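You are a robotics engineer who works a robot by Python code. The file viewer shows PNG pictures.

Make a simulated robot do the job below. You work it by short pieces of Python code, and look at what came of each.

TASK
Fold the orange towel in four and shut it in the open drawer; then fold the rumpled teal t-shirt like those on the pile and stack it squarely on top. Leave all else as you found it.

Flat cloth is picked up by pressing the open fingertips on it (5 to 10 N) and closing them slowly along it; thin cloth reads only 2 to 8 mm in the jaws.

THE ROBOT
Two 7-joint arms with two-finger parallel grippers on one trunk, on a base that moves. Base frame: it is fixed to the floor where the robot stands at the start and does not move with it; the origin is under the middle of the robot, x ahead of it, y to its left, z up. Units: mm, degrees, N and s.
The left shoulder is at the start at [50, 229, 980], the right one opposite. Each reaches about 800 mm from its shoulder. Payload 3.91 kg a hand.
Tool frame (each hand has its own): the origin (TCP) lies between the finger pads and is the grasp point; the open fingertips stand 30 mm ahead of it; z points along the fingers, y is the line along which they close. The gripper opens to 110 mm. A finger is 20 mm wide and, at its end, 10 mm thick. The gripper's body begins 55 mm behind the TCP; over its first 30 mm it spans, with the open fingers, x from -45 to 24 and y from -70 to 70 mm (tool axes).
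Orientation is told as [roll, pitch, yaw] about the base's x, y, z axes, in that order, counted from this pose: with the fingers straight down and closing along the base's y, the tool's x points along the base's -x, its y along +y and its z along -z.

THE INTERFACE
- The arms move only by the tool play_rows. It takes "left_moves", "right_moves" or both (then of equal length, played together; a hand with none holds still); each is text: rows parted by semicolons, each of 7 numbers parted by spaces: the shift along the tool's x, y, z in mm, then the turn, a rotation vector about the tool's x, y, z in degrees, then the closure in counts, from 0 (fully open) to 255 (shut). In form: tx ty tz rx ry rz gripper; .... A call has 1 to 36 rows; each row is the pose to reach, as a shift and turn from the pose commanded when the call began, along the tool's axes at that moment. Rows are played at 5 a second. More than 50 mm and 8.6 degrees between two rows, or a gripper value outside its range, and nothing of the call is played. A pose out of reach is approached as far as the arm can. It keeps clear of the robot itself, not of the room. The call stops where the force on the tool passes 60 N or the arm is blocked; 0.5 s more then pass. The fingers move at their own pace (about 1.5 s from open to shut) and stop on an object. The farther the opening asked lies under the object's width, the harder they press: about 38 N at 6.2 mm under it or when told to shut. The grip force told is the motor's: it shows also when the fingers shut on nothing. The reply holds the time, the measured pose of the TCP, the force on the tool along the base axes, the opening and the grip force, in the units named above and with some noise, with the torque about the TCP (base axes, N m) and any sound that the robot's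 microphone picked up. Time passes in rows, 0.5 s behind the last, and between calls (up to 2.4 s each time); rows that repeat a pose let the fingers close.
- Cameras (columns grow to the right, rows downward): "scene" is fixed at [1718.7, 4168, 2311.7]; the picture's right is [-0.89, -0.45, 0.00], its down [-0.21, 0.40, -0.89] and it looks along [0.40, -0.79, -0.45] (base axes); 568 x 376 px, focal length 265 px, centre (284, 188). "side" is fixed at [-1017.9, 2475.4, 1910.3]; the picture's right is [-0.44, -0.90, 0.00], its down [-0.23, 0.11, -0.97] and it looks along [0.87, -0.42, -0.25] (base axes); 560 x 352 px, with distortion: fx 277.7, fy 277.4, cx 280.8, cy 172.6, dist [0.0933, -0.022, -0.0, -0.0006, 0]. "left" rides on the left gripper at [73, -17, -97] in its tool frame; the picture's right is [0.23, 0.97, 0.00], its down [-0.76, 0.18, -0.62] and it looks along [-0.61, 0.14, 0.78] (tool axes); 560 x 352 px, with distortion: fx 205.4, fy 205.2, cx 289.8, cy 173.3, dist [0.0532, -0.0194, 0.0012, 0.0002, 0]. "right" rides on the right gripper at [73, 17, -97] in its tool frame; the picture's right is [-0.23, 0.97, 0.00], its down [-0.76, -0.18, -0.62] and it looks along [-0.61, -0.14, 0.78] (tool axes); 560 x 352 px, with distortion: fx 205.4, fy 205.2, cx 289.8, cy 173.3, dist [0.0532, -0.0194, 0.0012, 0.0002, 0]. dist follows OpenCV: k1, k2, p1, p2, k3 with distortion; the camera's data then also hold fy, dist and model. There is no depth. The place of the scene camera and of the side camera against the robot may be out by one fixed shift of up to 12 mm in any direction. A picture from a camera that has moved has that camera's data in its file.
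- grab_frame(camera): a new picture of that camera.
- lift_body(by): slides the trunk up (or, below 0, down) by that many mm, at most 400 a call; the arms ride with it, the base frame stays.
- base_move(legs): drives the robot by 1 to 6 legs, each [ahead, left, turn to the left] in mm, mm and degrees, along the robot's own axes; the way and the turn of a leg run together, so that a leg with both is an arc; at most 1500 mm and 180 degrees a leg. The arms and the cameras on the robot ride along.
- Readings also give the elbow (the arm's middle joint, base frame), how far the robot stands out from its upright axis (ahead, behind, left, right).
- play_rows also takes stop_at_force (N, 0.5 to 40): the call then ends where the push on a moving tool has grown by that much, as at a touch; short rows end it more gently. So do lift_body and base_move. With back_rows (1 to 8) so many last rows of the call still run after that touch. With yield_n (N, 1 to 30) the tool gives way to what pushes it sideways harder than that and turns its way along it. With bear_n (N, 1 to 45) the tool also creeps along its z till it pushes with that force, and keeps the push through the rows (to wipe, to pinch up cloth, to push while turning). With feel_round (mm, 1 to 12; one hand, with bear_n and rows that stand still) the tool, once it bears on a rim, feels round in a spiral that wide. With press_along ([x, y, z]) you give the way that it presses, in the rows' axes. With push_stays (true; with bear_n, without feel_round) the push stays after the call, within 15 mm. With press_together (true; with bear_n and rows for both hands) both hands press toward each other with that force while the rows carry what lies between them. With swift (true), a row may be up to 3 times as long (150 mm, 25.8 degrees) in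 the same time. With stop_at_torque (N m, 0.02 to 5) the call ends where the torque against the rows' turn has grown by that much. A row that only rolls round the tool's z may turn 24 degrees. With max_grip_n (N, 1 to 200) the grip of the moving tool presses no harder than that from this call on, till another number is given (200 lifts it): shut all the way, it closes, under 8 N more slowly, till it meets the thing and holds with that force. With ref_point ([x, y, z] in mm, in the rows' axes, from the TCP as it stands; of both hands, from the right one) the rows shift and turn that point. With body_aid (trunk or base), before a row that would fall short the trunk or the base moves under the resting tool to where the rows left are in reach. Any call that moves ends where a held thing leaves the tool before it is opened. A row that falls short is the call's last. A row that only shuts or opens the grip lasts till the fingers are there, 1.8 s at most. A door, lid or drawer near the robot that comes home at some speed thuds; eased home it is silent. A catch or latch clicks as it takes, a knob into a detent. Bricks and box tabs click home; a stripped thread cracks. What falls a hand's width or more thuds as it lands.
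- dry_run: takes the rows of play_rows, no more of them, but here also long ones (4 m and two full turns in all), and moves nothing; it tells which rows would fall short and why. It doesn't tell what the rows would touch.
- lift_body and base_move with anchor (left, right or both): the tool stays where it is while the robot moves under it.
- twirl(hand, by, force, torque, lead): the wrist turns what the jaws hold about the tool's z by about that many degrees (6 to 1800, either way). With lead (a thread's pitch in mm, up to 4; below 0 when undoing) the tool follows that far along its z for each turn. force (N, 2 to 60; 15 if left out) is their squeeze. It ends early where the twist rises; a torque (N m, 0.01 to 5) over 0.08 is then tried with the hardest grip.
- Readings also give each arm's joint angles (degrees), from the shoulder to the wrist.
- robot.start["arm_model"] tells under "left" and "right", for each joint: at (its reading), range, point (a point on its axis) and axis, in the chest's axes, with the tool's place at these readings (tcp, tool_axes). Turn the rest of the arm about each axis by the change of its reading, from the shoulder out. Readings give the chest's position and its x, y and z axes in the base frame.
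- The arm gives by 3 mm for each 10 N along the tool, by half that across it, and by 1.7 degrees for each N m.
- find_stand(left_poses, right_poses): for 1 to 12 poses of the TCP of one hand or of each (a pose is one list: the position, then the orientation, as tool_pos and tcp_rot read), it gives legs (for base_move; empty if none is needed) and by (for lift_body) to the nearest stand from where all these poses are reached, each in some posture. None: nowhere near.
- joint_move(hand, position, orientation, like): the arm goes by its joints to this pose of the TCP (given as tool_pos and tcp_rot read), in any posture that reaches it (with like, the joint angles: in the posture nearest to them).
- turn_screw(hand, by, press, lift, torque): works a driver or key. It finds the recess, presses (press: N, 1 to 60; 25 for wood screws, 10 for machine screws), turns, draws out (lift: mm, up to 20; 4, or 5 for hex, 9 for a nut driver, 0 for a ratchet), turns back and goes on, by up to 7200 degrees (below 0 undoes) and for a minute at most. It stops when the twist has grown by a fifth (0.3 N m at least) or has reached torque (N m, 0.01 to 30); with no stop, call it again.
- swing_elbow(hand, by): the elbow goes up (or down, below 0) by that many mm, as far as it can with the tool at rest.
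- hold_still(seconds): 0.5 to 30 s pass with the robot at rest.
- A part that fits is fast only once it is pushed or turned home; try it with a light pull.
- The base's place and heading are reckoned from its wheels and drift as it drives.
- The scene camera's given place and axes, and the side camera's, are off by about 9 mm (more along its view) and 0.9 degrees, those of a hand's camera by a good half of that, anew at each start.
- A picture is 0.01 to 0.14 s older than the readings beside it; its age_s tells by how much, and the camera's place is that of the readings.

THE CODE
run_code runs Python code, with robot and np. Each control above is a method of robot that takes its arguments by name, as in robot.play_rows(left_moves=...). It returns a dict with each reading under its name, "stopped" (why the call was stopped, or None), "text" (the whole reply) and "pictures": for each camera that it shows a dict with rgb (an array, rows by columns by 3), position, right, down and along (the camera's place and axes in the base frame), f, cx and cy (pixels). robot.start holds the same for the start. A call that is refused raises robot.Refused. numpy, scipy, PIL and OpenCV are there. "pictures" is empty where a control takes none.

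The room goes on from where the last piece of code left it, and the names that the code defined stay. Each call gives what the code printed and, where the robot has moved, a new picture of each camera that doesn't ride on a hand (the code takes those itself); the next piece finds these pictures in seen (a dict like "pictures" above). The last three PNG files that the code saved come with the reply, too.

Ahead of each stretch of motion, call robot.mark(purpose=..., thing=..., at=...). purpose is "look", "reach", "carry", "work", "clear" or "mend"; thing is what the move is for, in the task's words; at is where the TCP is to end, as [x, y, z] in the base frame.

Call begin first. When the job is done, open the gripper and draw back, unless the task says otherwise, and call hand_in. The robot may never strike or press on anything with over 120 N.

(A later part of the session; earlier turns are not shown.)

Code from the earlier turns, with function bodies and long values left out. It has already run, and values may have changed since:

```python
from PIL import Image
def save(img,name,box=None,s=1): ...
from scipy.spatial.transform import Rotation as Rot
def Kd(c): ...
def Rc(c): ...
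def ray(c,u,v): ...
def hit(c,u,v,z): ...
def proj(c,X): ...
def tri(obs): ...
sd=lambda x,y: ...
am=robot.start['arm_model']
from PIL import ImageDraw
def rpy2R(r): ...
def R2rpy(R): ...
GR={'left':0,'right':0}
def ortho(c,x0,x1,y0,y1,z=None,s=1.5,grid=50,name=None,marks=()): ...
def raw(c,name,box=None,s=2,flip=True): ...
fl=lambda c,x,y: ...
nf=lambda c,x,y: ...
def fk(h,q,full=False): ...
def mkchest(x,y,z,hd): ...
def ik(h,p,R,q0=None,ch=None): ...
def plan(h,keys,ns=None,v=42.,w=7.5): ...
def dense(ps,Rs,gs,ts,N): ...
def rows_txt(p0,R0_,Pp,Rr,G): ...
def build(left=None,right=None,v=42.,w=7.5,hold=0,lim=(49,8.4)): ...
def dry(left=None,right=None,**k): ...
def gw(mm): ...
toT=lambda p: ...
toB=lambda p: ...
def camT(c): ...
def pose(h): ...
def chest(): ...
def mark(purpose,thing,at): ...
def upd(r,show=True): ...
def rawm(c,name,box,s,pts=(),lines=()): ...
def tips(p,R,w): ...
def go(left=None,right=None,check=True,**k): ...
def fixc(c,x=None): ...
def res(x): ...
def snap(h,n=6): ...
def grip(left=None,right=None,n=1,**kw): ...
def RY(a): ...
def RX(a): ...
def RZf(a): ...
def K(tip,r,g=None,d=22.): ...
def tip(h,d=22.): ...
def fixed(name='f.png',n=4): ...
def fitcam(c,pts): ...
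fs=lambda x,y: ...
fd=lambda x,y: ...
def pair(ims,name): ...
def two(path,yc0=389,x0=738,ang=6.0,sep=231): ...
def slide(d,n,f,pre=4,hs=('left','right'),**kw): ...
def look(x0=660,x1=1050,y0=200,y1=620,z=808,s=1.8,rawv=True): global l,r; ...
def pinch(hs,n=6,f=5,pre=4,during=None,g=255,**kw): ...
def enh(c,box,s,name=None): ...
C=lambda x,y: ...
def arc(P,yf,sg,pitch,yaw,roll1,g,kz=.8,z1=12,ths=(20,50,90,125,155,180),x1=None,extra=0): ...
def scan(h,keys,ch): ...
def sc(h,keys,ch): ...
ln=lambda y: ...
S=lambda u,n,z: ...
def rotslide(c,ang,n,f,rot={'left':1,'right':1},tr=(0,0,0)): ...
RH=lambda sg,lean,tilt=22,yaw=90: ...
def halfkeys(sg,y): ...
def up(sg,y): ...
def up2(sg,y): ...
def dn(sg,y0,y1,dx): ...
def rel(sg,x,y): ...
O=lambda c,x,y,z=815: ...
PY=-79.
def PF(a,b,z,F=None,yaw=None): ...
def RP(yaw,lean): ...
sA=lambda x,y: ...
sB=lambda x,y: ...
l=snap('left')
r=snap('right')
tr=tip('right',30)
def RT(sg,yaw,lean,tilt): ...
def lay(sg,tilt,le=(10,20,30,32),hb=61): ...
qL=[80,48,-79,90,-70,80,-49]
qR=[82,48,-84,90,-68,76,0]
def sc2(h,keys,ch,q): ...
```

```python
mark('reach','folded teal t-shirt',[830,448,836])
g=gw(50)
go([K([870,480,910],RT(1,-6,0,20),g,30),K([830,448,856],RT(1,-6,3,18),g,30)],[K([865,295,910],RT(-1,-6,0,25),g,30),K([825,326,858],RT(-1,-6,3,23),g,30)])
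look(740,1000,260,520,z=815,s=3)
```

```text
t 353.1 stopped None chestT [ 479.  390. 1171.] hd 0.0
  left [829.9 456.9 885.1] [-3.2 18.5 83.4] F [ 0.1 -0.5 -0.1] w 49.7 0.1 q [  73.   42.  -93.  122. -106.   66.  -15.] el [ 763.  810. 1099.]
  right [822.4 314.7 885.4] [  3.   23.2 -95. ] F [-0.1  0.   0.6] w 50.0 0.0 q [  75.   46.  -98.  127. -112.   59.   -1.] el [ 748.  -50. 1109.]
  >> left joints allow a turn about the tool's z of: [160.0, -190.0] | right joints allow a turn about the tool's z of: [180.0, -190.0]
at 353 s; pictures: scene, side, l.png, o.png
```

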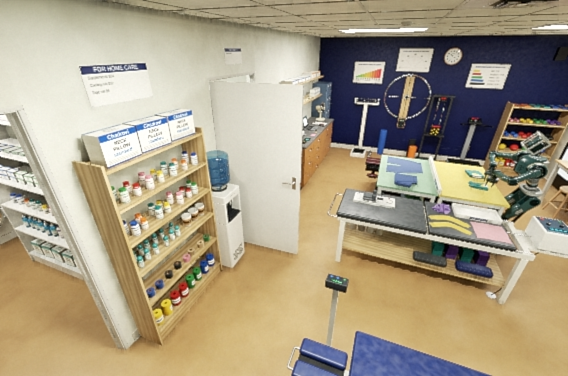

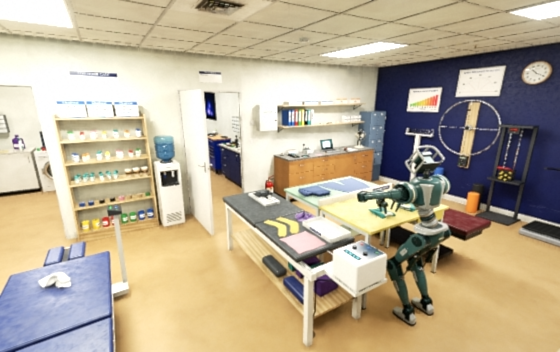

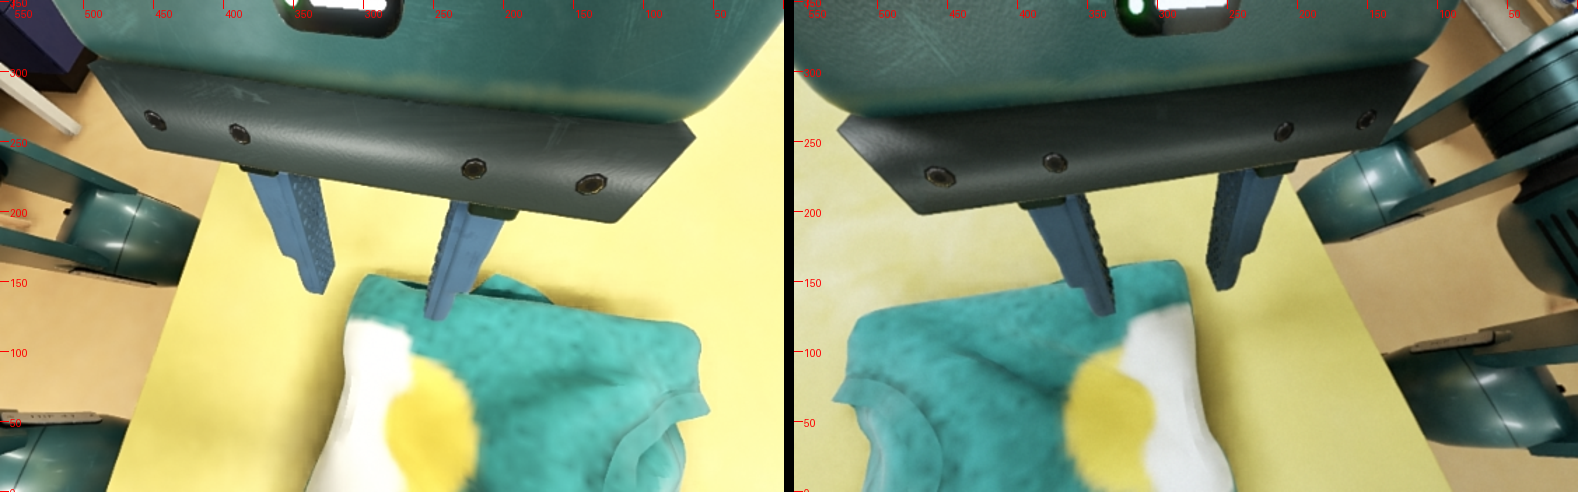

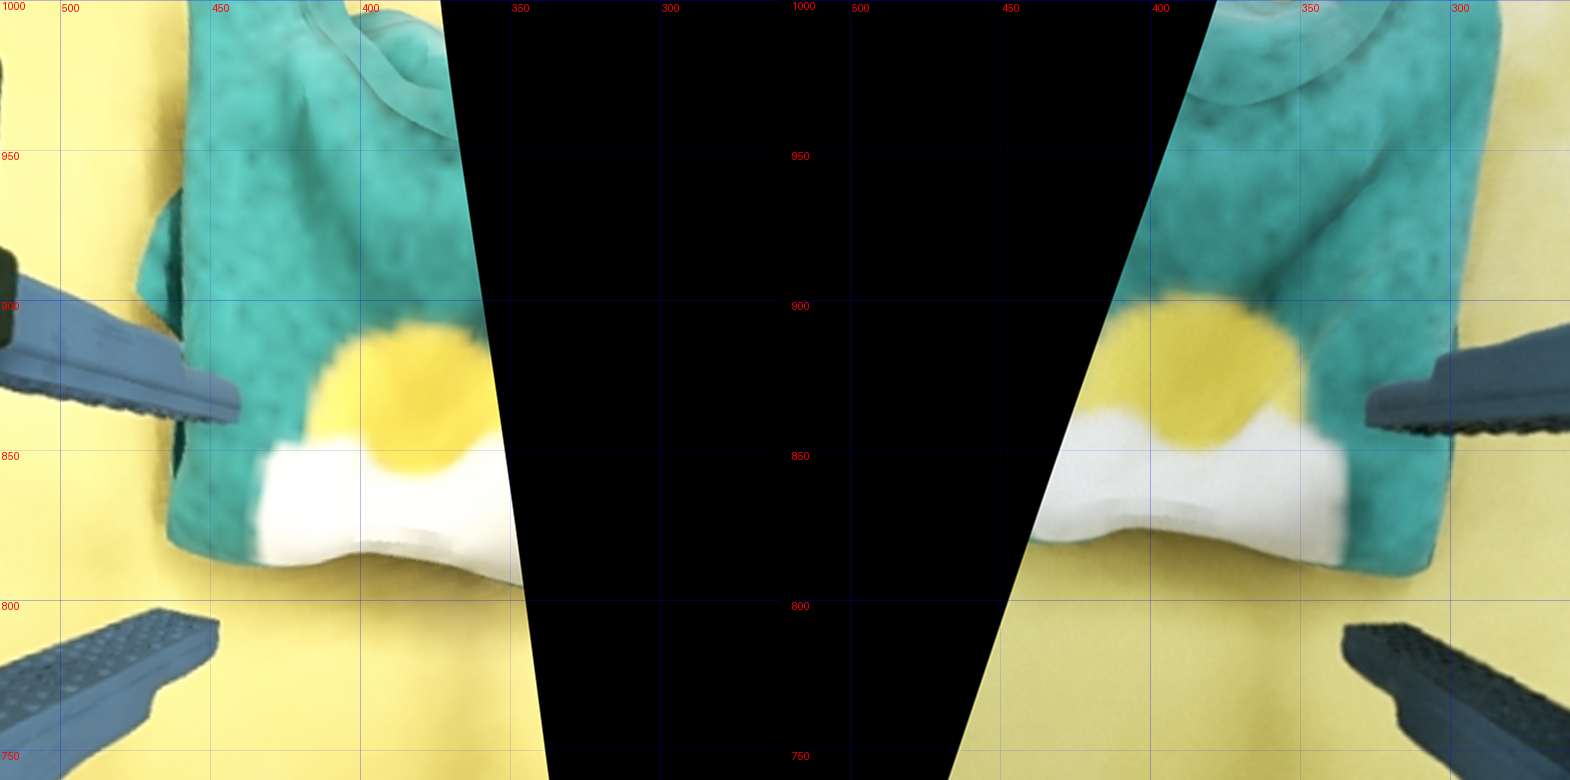

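```python
go([K([827,442,810],RT(1,-6,6,18),g,30)],[K([822,324,813],RT(-1,-6,6,23),g,30)],v=15)
pinch(('left','right'),n=7,f=6,pre=4,during={'left':[20,-2,0],'right':[20,-2,0]})
print(tip('left',30),tip('right',30))
l=snap('left');r=snap('right')
pair([raw(l,None,(120,0,420,230),2.6),raw(r,None,(170,0,470,230),2.6)],'l.png')
```

```text
t 354.5 stopped None chestT [ 479.  389. 1170.] hd 0.0
  left [824.8 452.  838.1] [-6.4 17.9 81.9] F [ 0.1 -0.8  0.5] w 49.7 0.1 q [  69.   40.  -98.  120. -117.   61.  -13.] el [ 762.  803. 1078.]
  right [818.9 312.6 841.2] [  6.4  22.8 -93.7] F [-0.3 -0.1  0.9] w 50.0 0.0 q [  70.   46. -102.  125. -124.   55.    2.] el [ 745.  -46. 1087.]
  >> left joints allow a turn about the tool's z of: [190.0, -240.0] | right joints allow a turn about the tool's z of: [230.0, -210.0]
t 357.5 stopped None chestT [ 478.  390. 1170.] hd 0.0
  left [844.9 447.2 836.5] [-6.7 18.  81.7] F [-2.4 -0.6  7.3] w 7.6 20.2 q [  69.   38.  -97.  116. -115.   60.  -16.] el [ 767.  795. 1077.]
  right [838.4 312.7 838.2] [  6.7  22.7 -93.6] F [-1.3  0.2  4.8] w 8.6 17.1 q [  71.   44. -101.  121. -121.   54.   -2.] el [ 749.  -43. 1088.]
  >> left joints allow a turn about the tool's z of: [180.0, -240.0] | right joints allow a turn about the tool's z of: [230.0, -210.0]
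[847.06654284 437.55338519 808.16315746] [842.66230209 323.93850712 810.71286739]
at 358 s; pictures: scene, side, l.png
```

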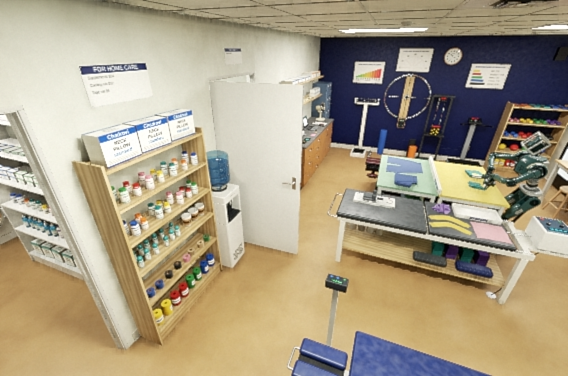

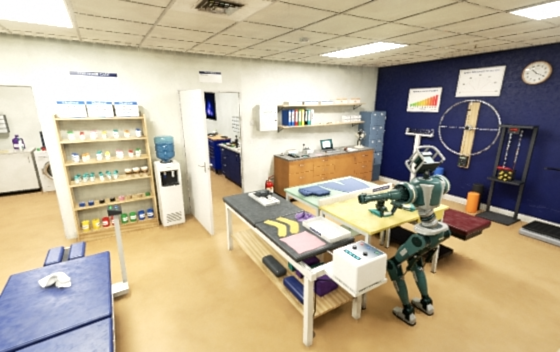

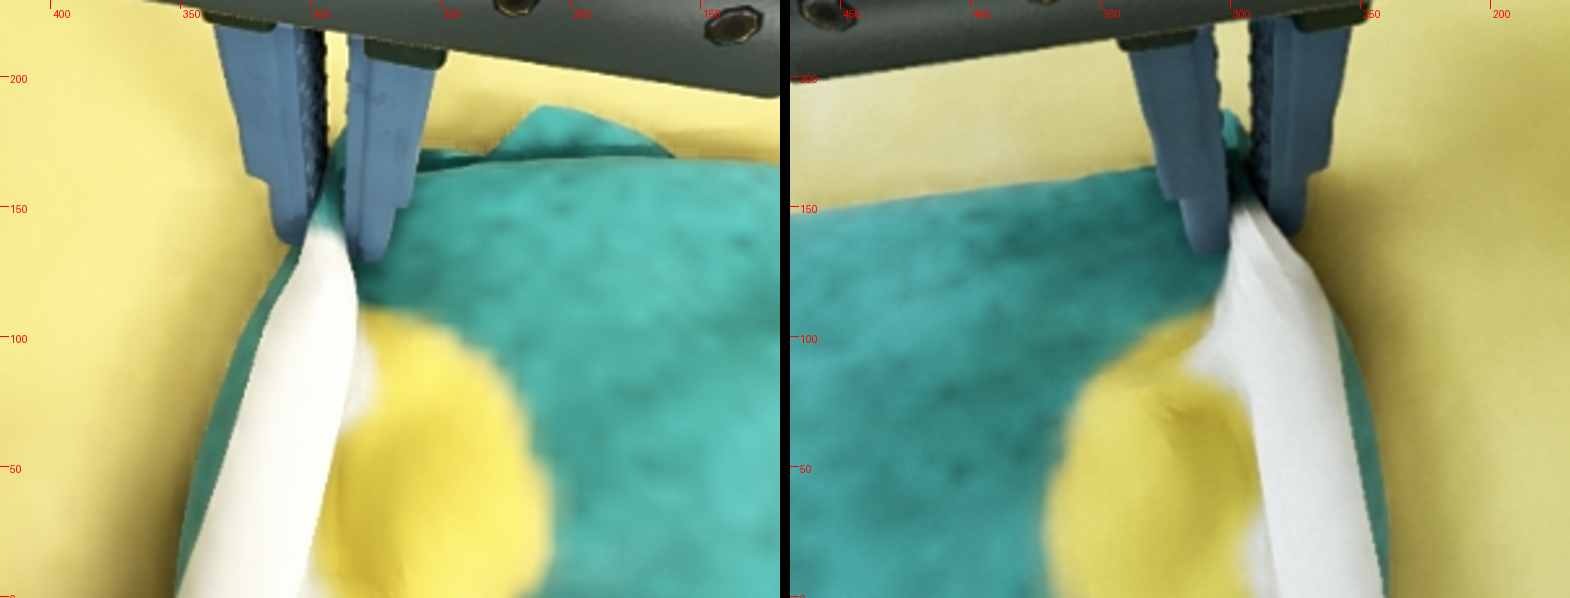

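```python
def two(c,z,yaw,lean,hb,tl_=18,tr_=23,g=255):
    o=[]
    for sg,t in ((1,tl_),(-1,tr_)):
        o.append(K(np.array([c[0],c[1],0.])+RZf(yaw)@np.array([0,sg*hb,0.])+[0,0,z+(2.5 if sg<0 else 0)],RT(sg,yaw,lean,t),g,30))
    return o
def path(ps): 
    ks=[two(*p) for p in ps];return [k[0] for k in ks],[k[1] for k in ks]
mark('carry','folded teal t-shirt',PF(35,61,865))
go(*path([((848,381),828,-4,6,58),((880,378),895,-5,7,60),((915,372),965,-8,8,61),((920,355),1035,-18,8,61)]),v=28)
l=snap('left');r=snap('right')
pair([raw(l,None,(120,0,420,230),2.6),raw(r,None,(170,0,470,230),2.6)],'l.png');a,b=fixed()
```

```text
t 360.7 stopped None chestT [ 479.  389. 1168.] hd 0.0
  left [ 939.1  422.6 1059.6] [-8.  17.5 69.8] F [-0.6 -1.1 -0.5] w 6.8 17.6 q [ 92.  29. -80.  98. -81.  82. -40.] el [ 809.  752. 1183.]
  right [ 895.2  287.3 1062.7] [   8.5   22.6 -104.6] F [0.1 1.3 0.3] w 7.9 16.0 q [ 97.  48. -84. 121. -89.  74.   1.] el [ 750.  -56. 1197.]
  >> left joints allow a turn about the tool's z of: [130.0, -250.0] | right joints allow a turn about the tool's z of: [170.0, -170.0]
at 362 s; pictures: scene, side, l.png, f.png
```

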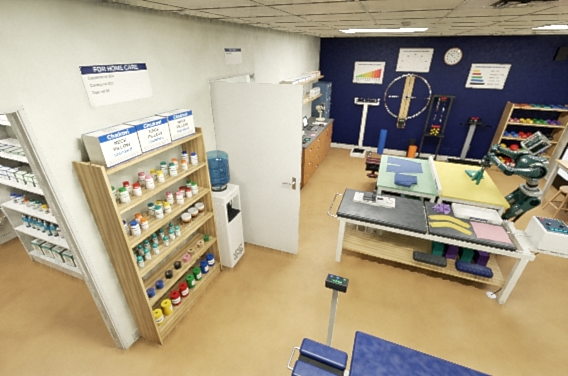

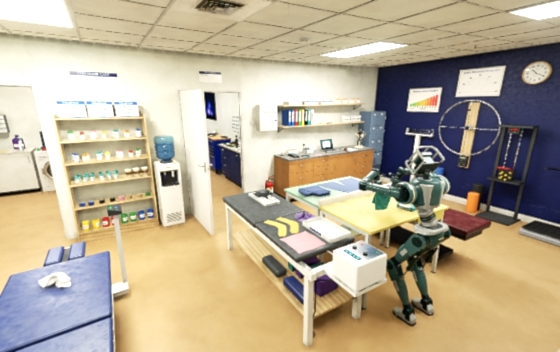

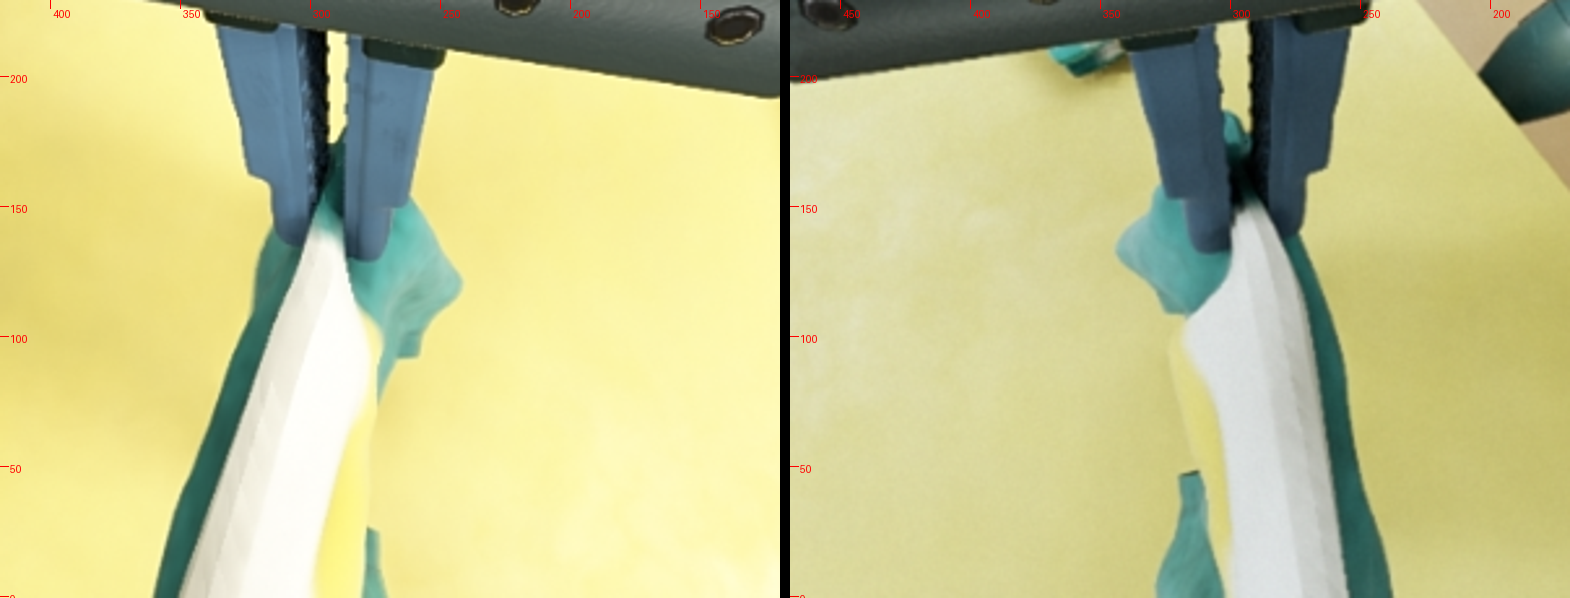

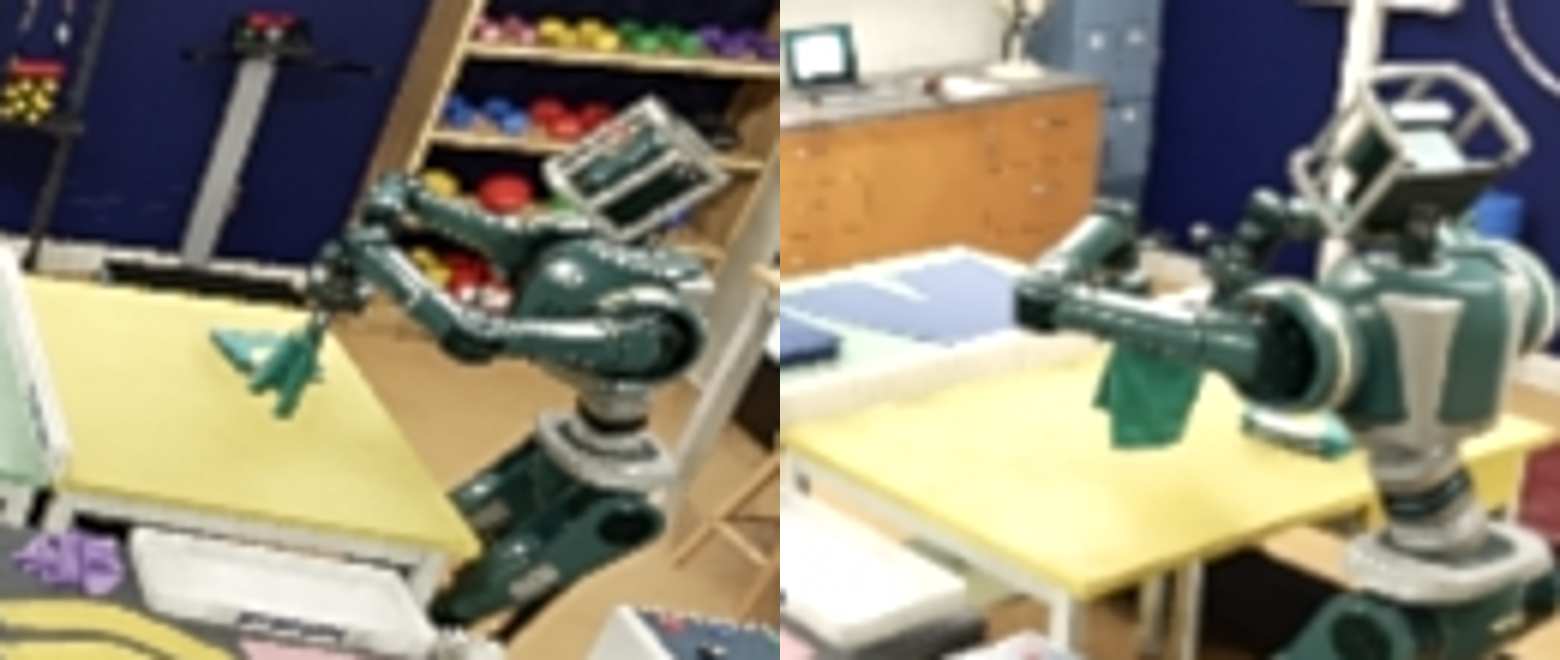

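```python
a=snap('scene',16);b=snap('side',16)
def zoomf(c,x0,y0,n,s,lines):
    im=Image.fromarray(c['rgb']).crop((x0,y0,x0+n,y0+n)).resize((n*s,n*s),Image.LANCZOS);d=ImageDraw.Draw(im)
    for L_,off in lines:
        uv=(proj(c,np.array(L_,float))+.5-[x0,y0])*s+off;d.line([tuple(u) for u in uv],fill=(255,0,0),width=1)
    return im
c0=np.array([920,355,0.]);Q=RZf(-18)
rect=[c0+Q@np.array([0,b_,0])+[0,0,z] for b_,z in((86,1050),(86,870),(-86,870),(-86,1050),(86,1050))]
pile=[PF(0,86,828),PF(187,88,828),PF(187,-88,828),PF(0,-86,828),PF(0,86,828)]
tab=[[695,300,800],[695,780,800],[1380,780,800]]
pair([zoomf(a,455,155,45,17,[(rect,0),(pile,0),(tab,0)]),zoomf(b,362,180,45,17,[(rect,0),(pile,0),(tab,0)])],'f.png')
print(tip('left',30),tip('right',30))
```

```text
[ 939.97132234  412.76923216 1031.26693671] [ 902.37820548  297.24448222 1035.3079135 ]
at 362 s; pictures: f.png
```

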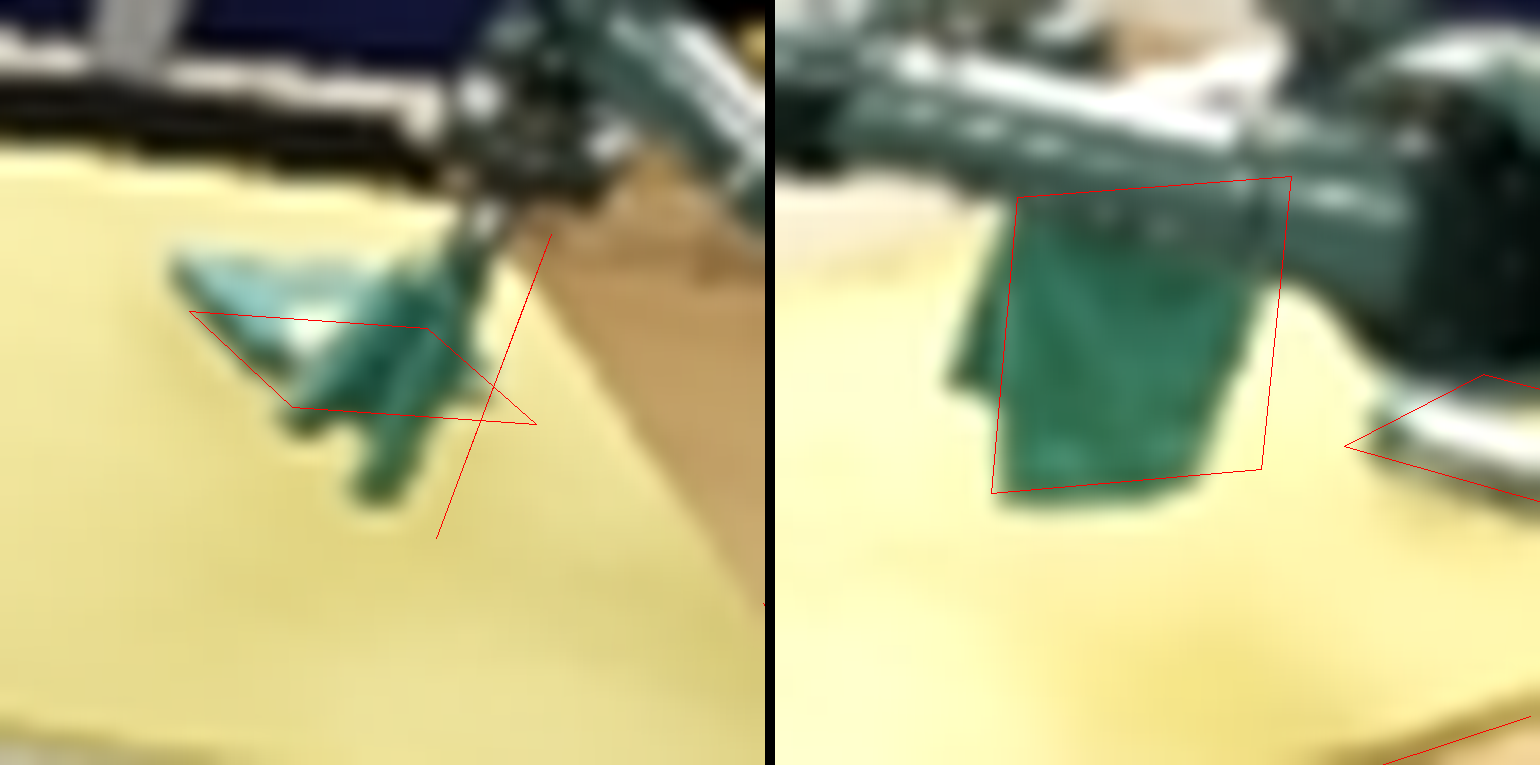

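```python
cS=PF(190,0,0)[:2];rel_=cS+[0,344];print(cS,rel_)
L_,R_=path([((918,315),1048,-45,9,61,17,23),(tuple(rel_),1052,-79,10,61,16,24)])
dry(L_,R_)
go(L_,R_,v=25,w=6)
print(tip('left',30),tip('right',30))
a,b=fixed()
```

```text
[913.25370912 -97.50916486] [913.25370912 246.49083514]
dry 10 every row is in reach
t 365.3 stopped None chestT [ 479.  390. 1169.] hd 0.0
  left [ 979.9  264.5 1080.3] [-10.2  15.8   7.9] F [-0.6 -0.6 -0.4] w 6.8 16.9 q [  96.  -15.  -78.   34.  -76.  100. -117.] el [ 820.  517. 1206.]
  right [ 840.9  237.5 1081.4] [  10.8   23.4 -164.6] F [-0.1  0.3  0. ] w 7.6 14.0 q [108.  46. -88. 137. -96.  96.  77.] el [ 748.  -48. 1240.]
  >> left joints allow a turn about the tool's z of: [50.0, -290.0] | right joints allow a turn about the tool's z of: [90.0, -250.0]
[ 972.70343176  258.0864222  1051.88967831] [ 853.66047354  235.20820769 1054.35503996]
at 367 s; pictures: scene, side, f.png
```

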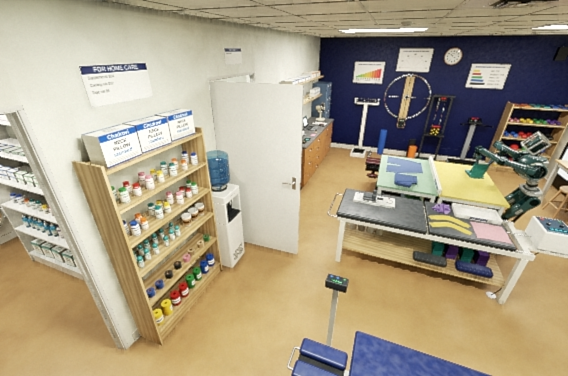

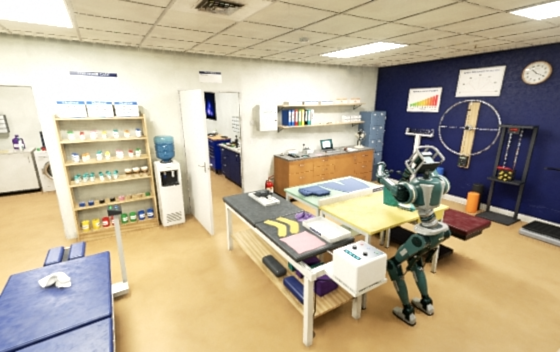

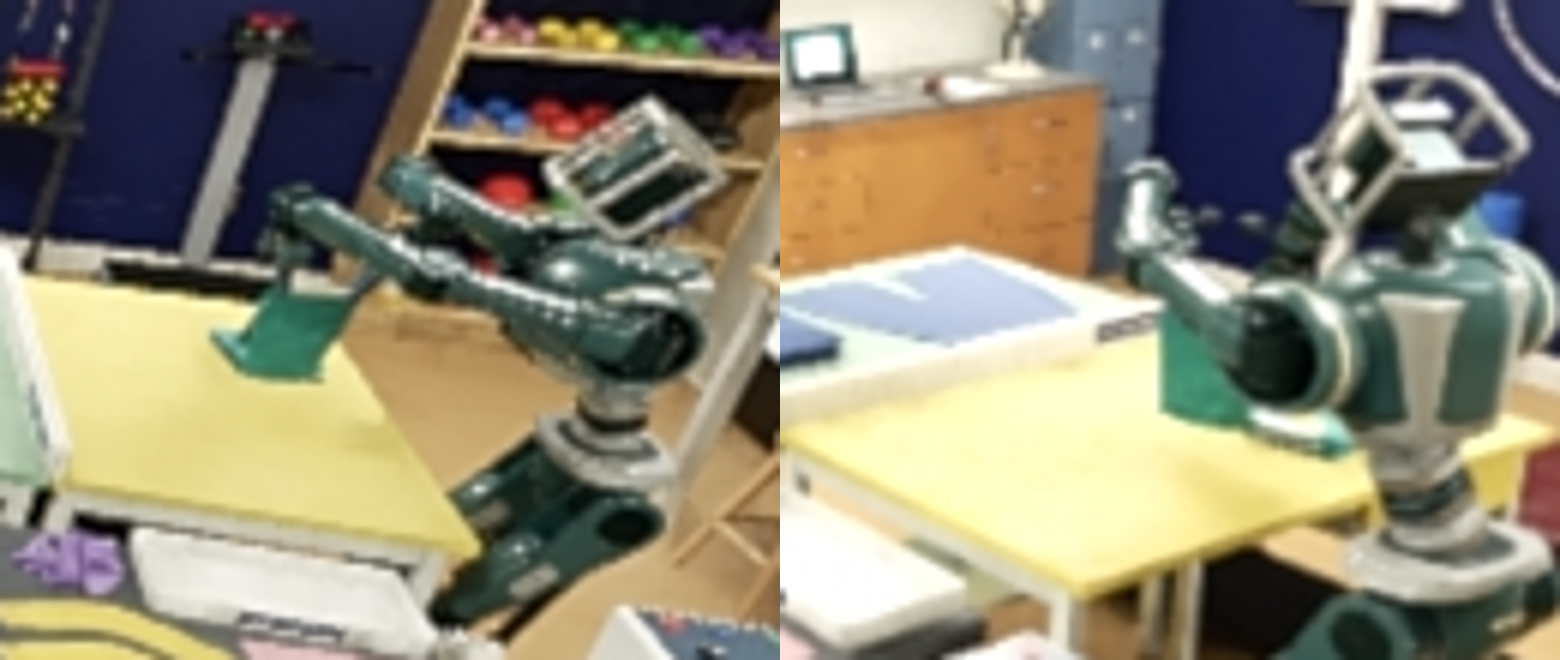

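```python
a=snap('scene',16);b=snap('side',16);l=snap('left',8);r=snap('right',8)
c0=np.array([913,246.5,0.]);Q=RZf(-79)
rect=[c0+Q@np.array([0,b_,0])+[0,0,z] for b_,z in((86,1052),(86,860),(-86,860),(-86,1052),(86,1052))]
pair([zoomf(a,455,150,45,17,[(rect,np.array([-35,-50])),(pile,np.array([-35,-50]))]),zoomf(b,372,175,45,17,[(rect,np.array([28,-30])),(pile,np.array([28,-30]))])],'f.png')
pair([rawm(l,None,(0,0,560,352),1.4,lines=[pile]),rawm(r,None,(0,0,560,352),1.4,lines=[pile])],'l.png')
pair([ortho(l,740,1060,-180,160,z=828,s=2.2),ortho(r,740,1060,-180,160,z=828,s=2.2)],'o.png')
```

```text
at 367 s; pictures: f.png, l.png, o.png
```

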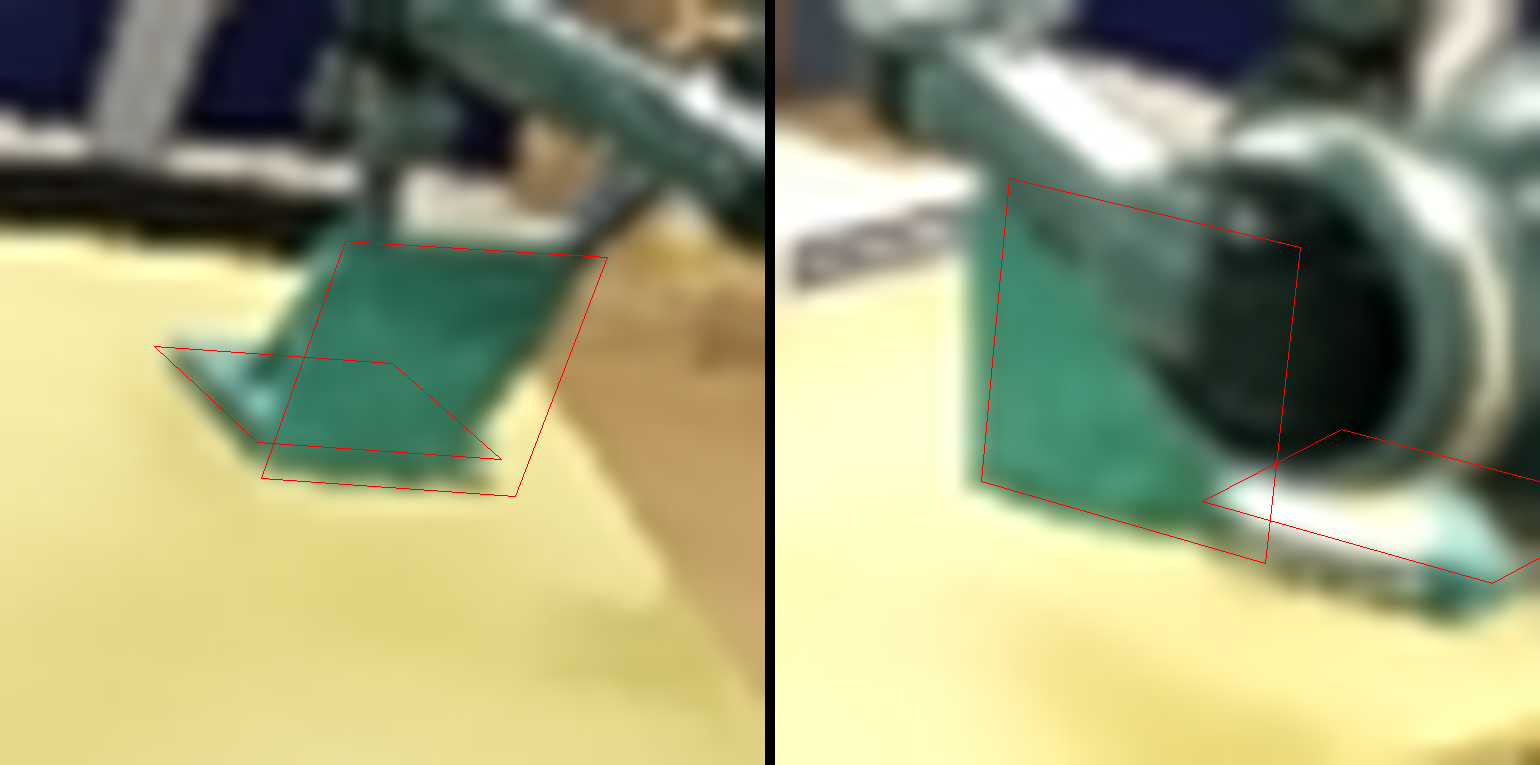

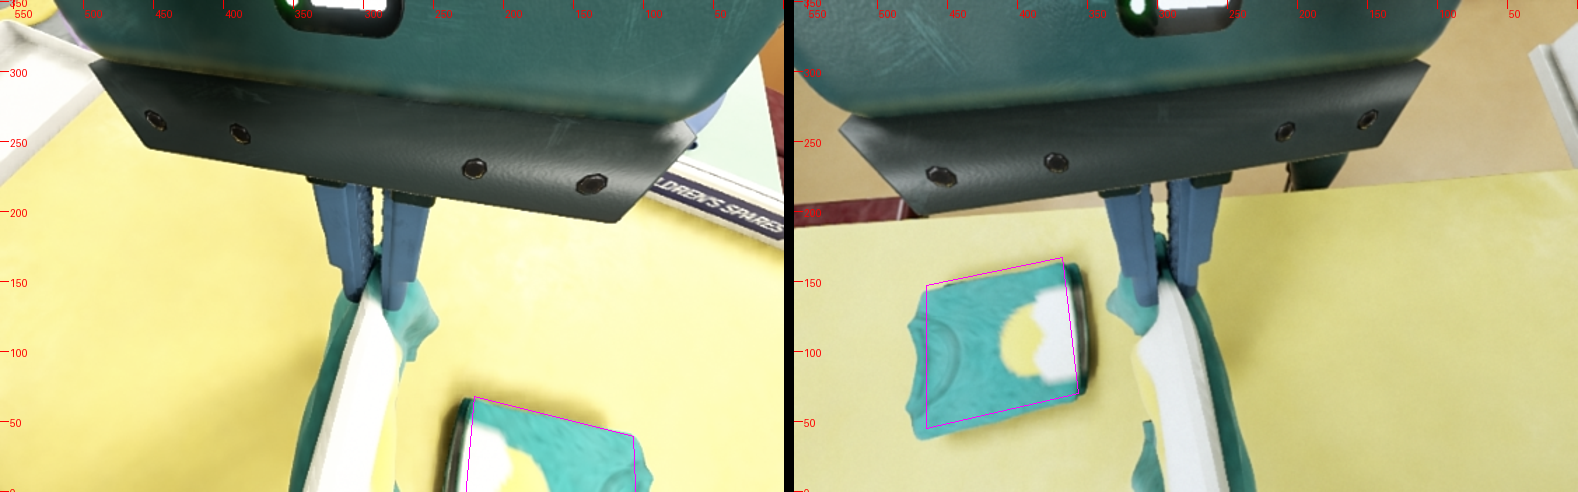

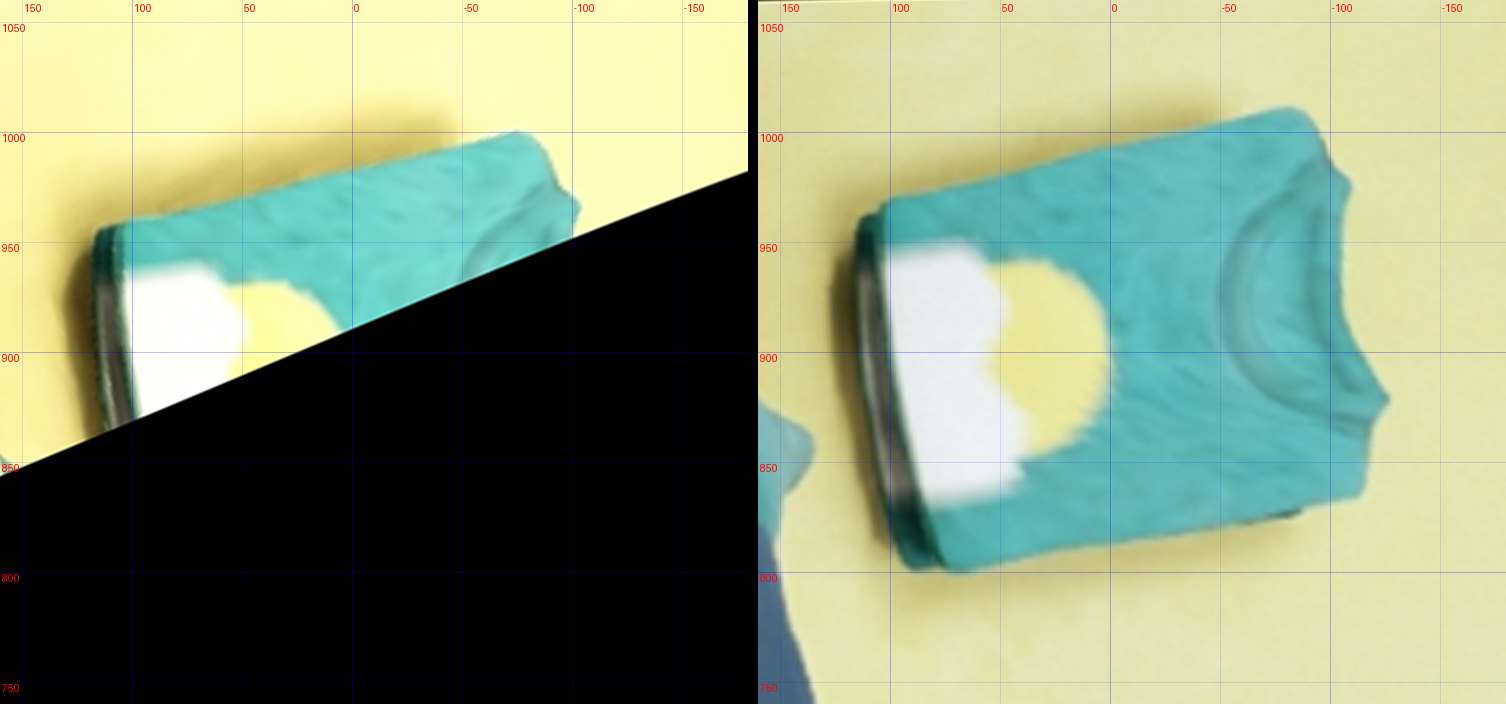

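```python
upd(robot.base_move(legs=[[0,-344,0]]))
print(tip('left',30),tip('right',30))
l=snap('left',8);r=snap('right',8)
pair([rawm(l,None,(0,0,560,352),1.4,lines=[pile]),rawm(r,None,(0,0,560,352),1.4,lines=[pile])],'l.png')
pair([ortho(l,740,1060,-180,160,z=828,s=2.2),ortho(r,740,1060,-180,160,z=828,s=2.2)],'o.png');a,b=fixed()
```

```text
t 370.3 stopped None chestT [ 478.   47. 1169.] hd 0.6
  left [ 979.6  -74.3 1080.4] [-10.3  15.8   8.4] F [-0.8 -0.2 -0.5] w 6.8 17.2 q [  96.  -15.  -78.   34.  -76.  100. -117.] el [ 818.  178. 1206.]
  right [ 841.  -102.2 1081.5] [  10.8   23.4 -164.2] F [0.1 0.3 0. ] w 7.6 14.7 q [108.  46. -88. 137. -96.  96.  76.] el [ 750. -388. 1240.]
[ 972.38677401  -80.79451638 1051.99864339] [ 853.80640824 -104.42247668 1054.45503996]
at 372 s; pictures: scene, side, l.png, o.png, f.png
```

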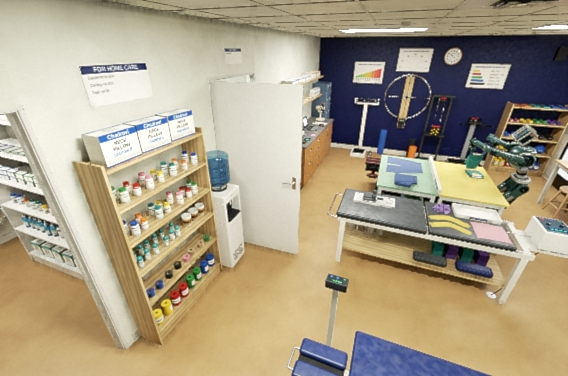

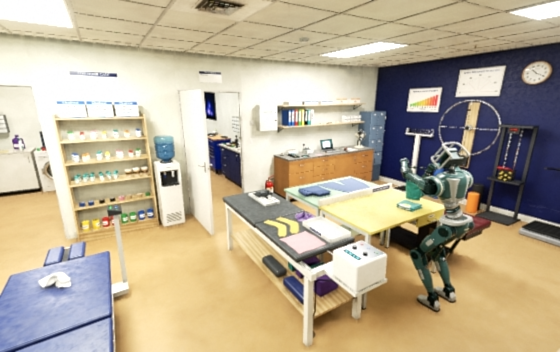

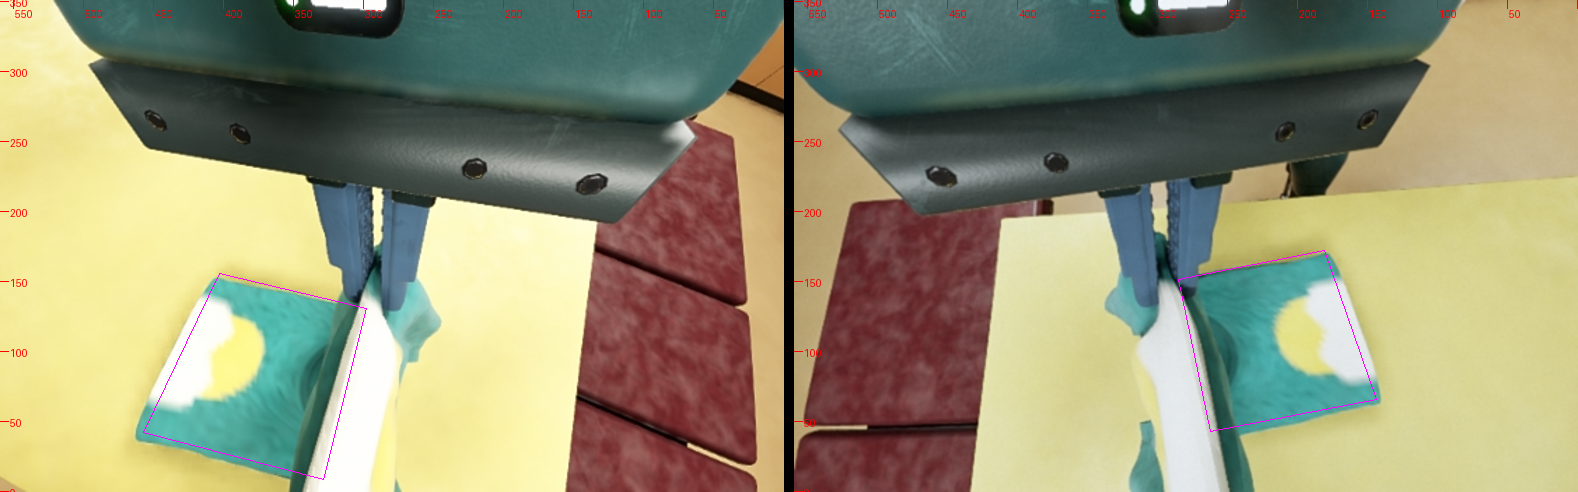

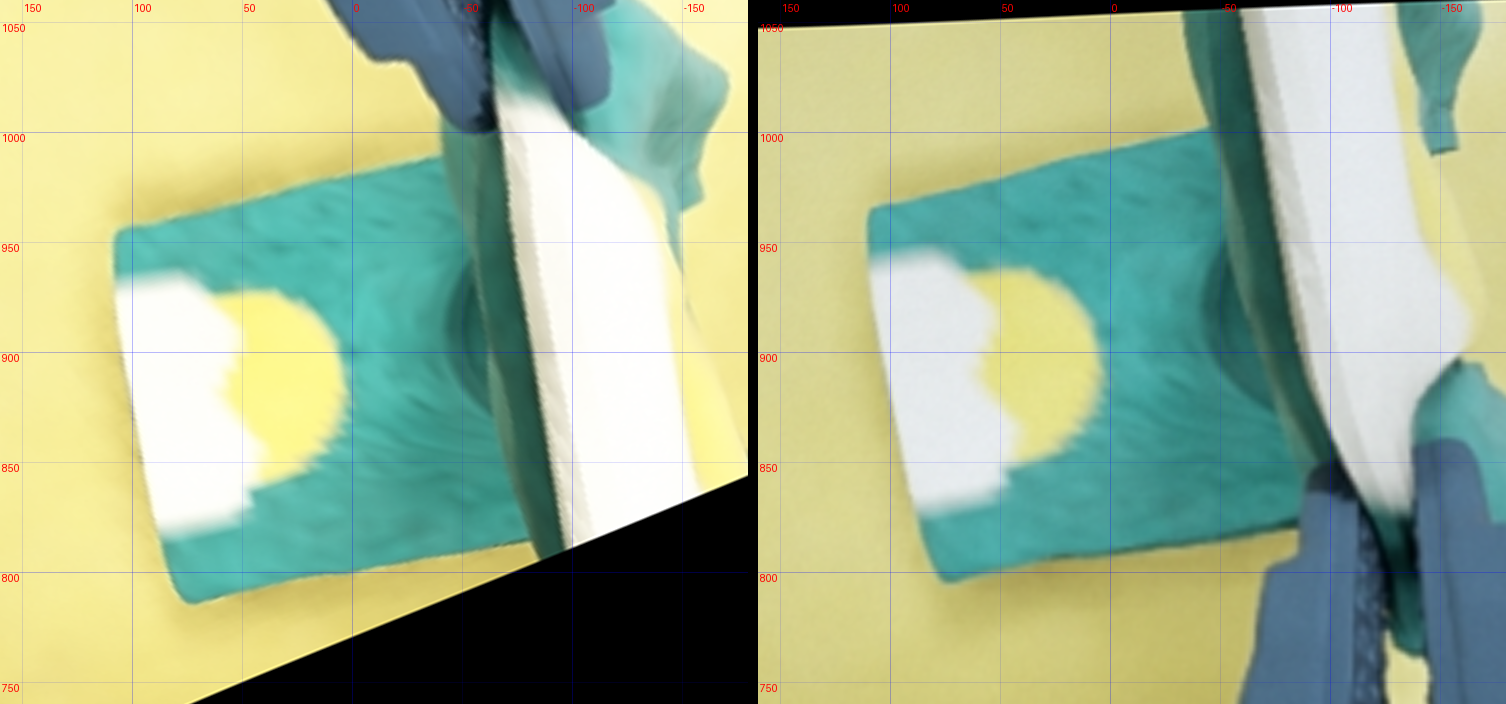

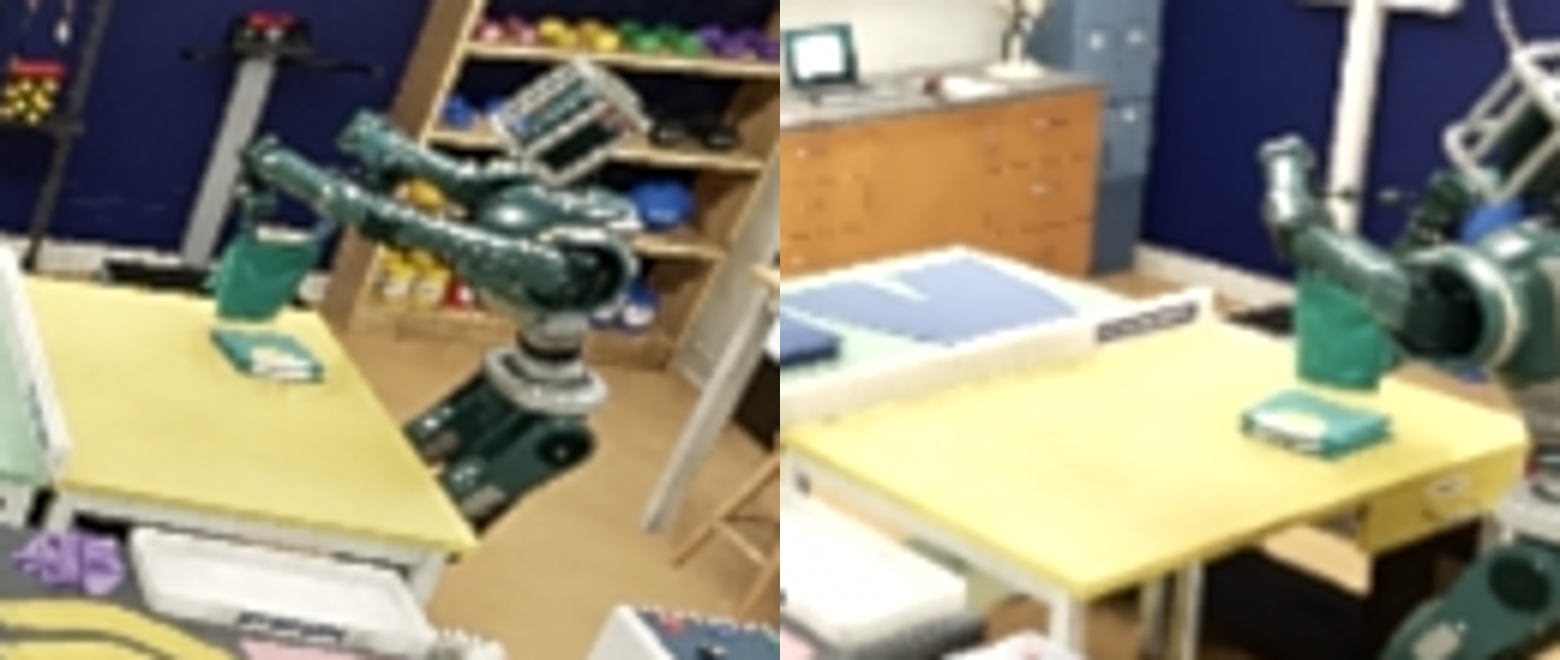

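```python
F0=np.array([876.,93.,0]);PY=-79.3
pile=[PF(0,86,828),PF(187,88,828),PF(187,-88,828),PF(0,-86,828),PF(0,86,828)]
a=snap('scene',24);b=snap('side',24)
pair([zoomf(a,455,145,40,19,[]),zoomf(b,395,175,40,19,[])],'f.png')
def lp(a_,b_,z,lean,yaw=None,g=255,hb=61): return (tuple(PF(a_,b_,0)[:2]),z,PY if yaw is None else yaw,lean,hb,16,24,g)
P=[lp(195,-6,1028,10),lp(172,-6,1008,12),lp(120,-4,950,17),lp(70,-2,890,24),lp(42,0,856,28),lp(35,0,840,30)]
L_,R_=path(P+[lp(20,0,865,30,g=150),lp(-5,0,905,26,g=100)]);dry(L_,R_,v=25)
def elbow(h,q,ch=None):
    m=am[h];Rm=np.eye(3);t=np.zeros(3)
    for j in range(3):
        ax=np.array(m['axis'][j],float);pt=np.array(m['point'][j],float);Rj=Rot.from_rotvec(ax/np.linalg.norm(ax)*np.radians(q[j]-m['at'][j])).as_matrix()
        t=t+Rm@(pt-Rj@pt);Rm=Rm@Rj
    cp,cR=ch or chest();return (cp+cR@(Rm@np.array(m['point'][3],float)+t)).round()
q=None
for p,R,g_ in R_:
    q,e1,e2=ik('right',p,R,q);print(q,e1,elbow('right',q))
```

```text
dry 16 every row is in reach
[ 105.   47.  -90.  140. -100.   95.   79.] 0.0 [ 749. -393. 1228.]
[ 103.   40.  -93.  139. -104.   97.   85.] 0.0 [ 775. -363. 1225.]
[  96.   22. -101.  133. -113.  100.   97.] 0.0 [ 824. -277. 1196.]
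[  89.    5. -108.  121. -117.  104.  102.] 0.0 [ 840. -187. 1158.]
[  85.   -3. -112.  111. -119.  105.  102.] 0.0 [ 836. -144. 1135.]
[  83.   -6. -114.  107. -120.  105.  102.] 0.0 [ 832. -129. 1124.]
[  85.   -8. -110.  107. -117.  108.  101.] 0.0 [ 832. -117. 1136.]
[  87.   -9. -103.  108. -113.  109.  101.] 0.0 [ 831. -111. 1149.]
at 372 s; pictures: scene, side, f.png
```

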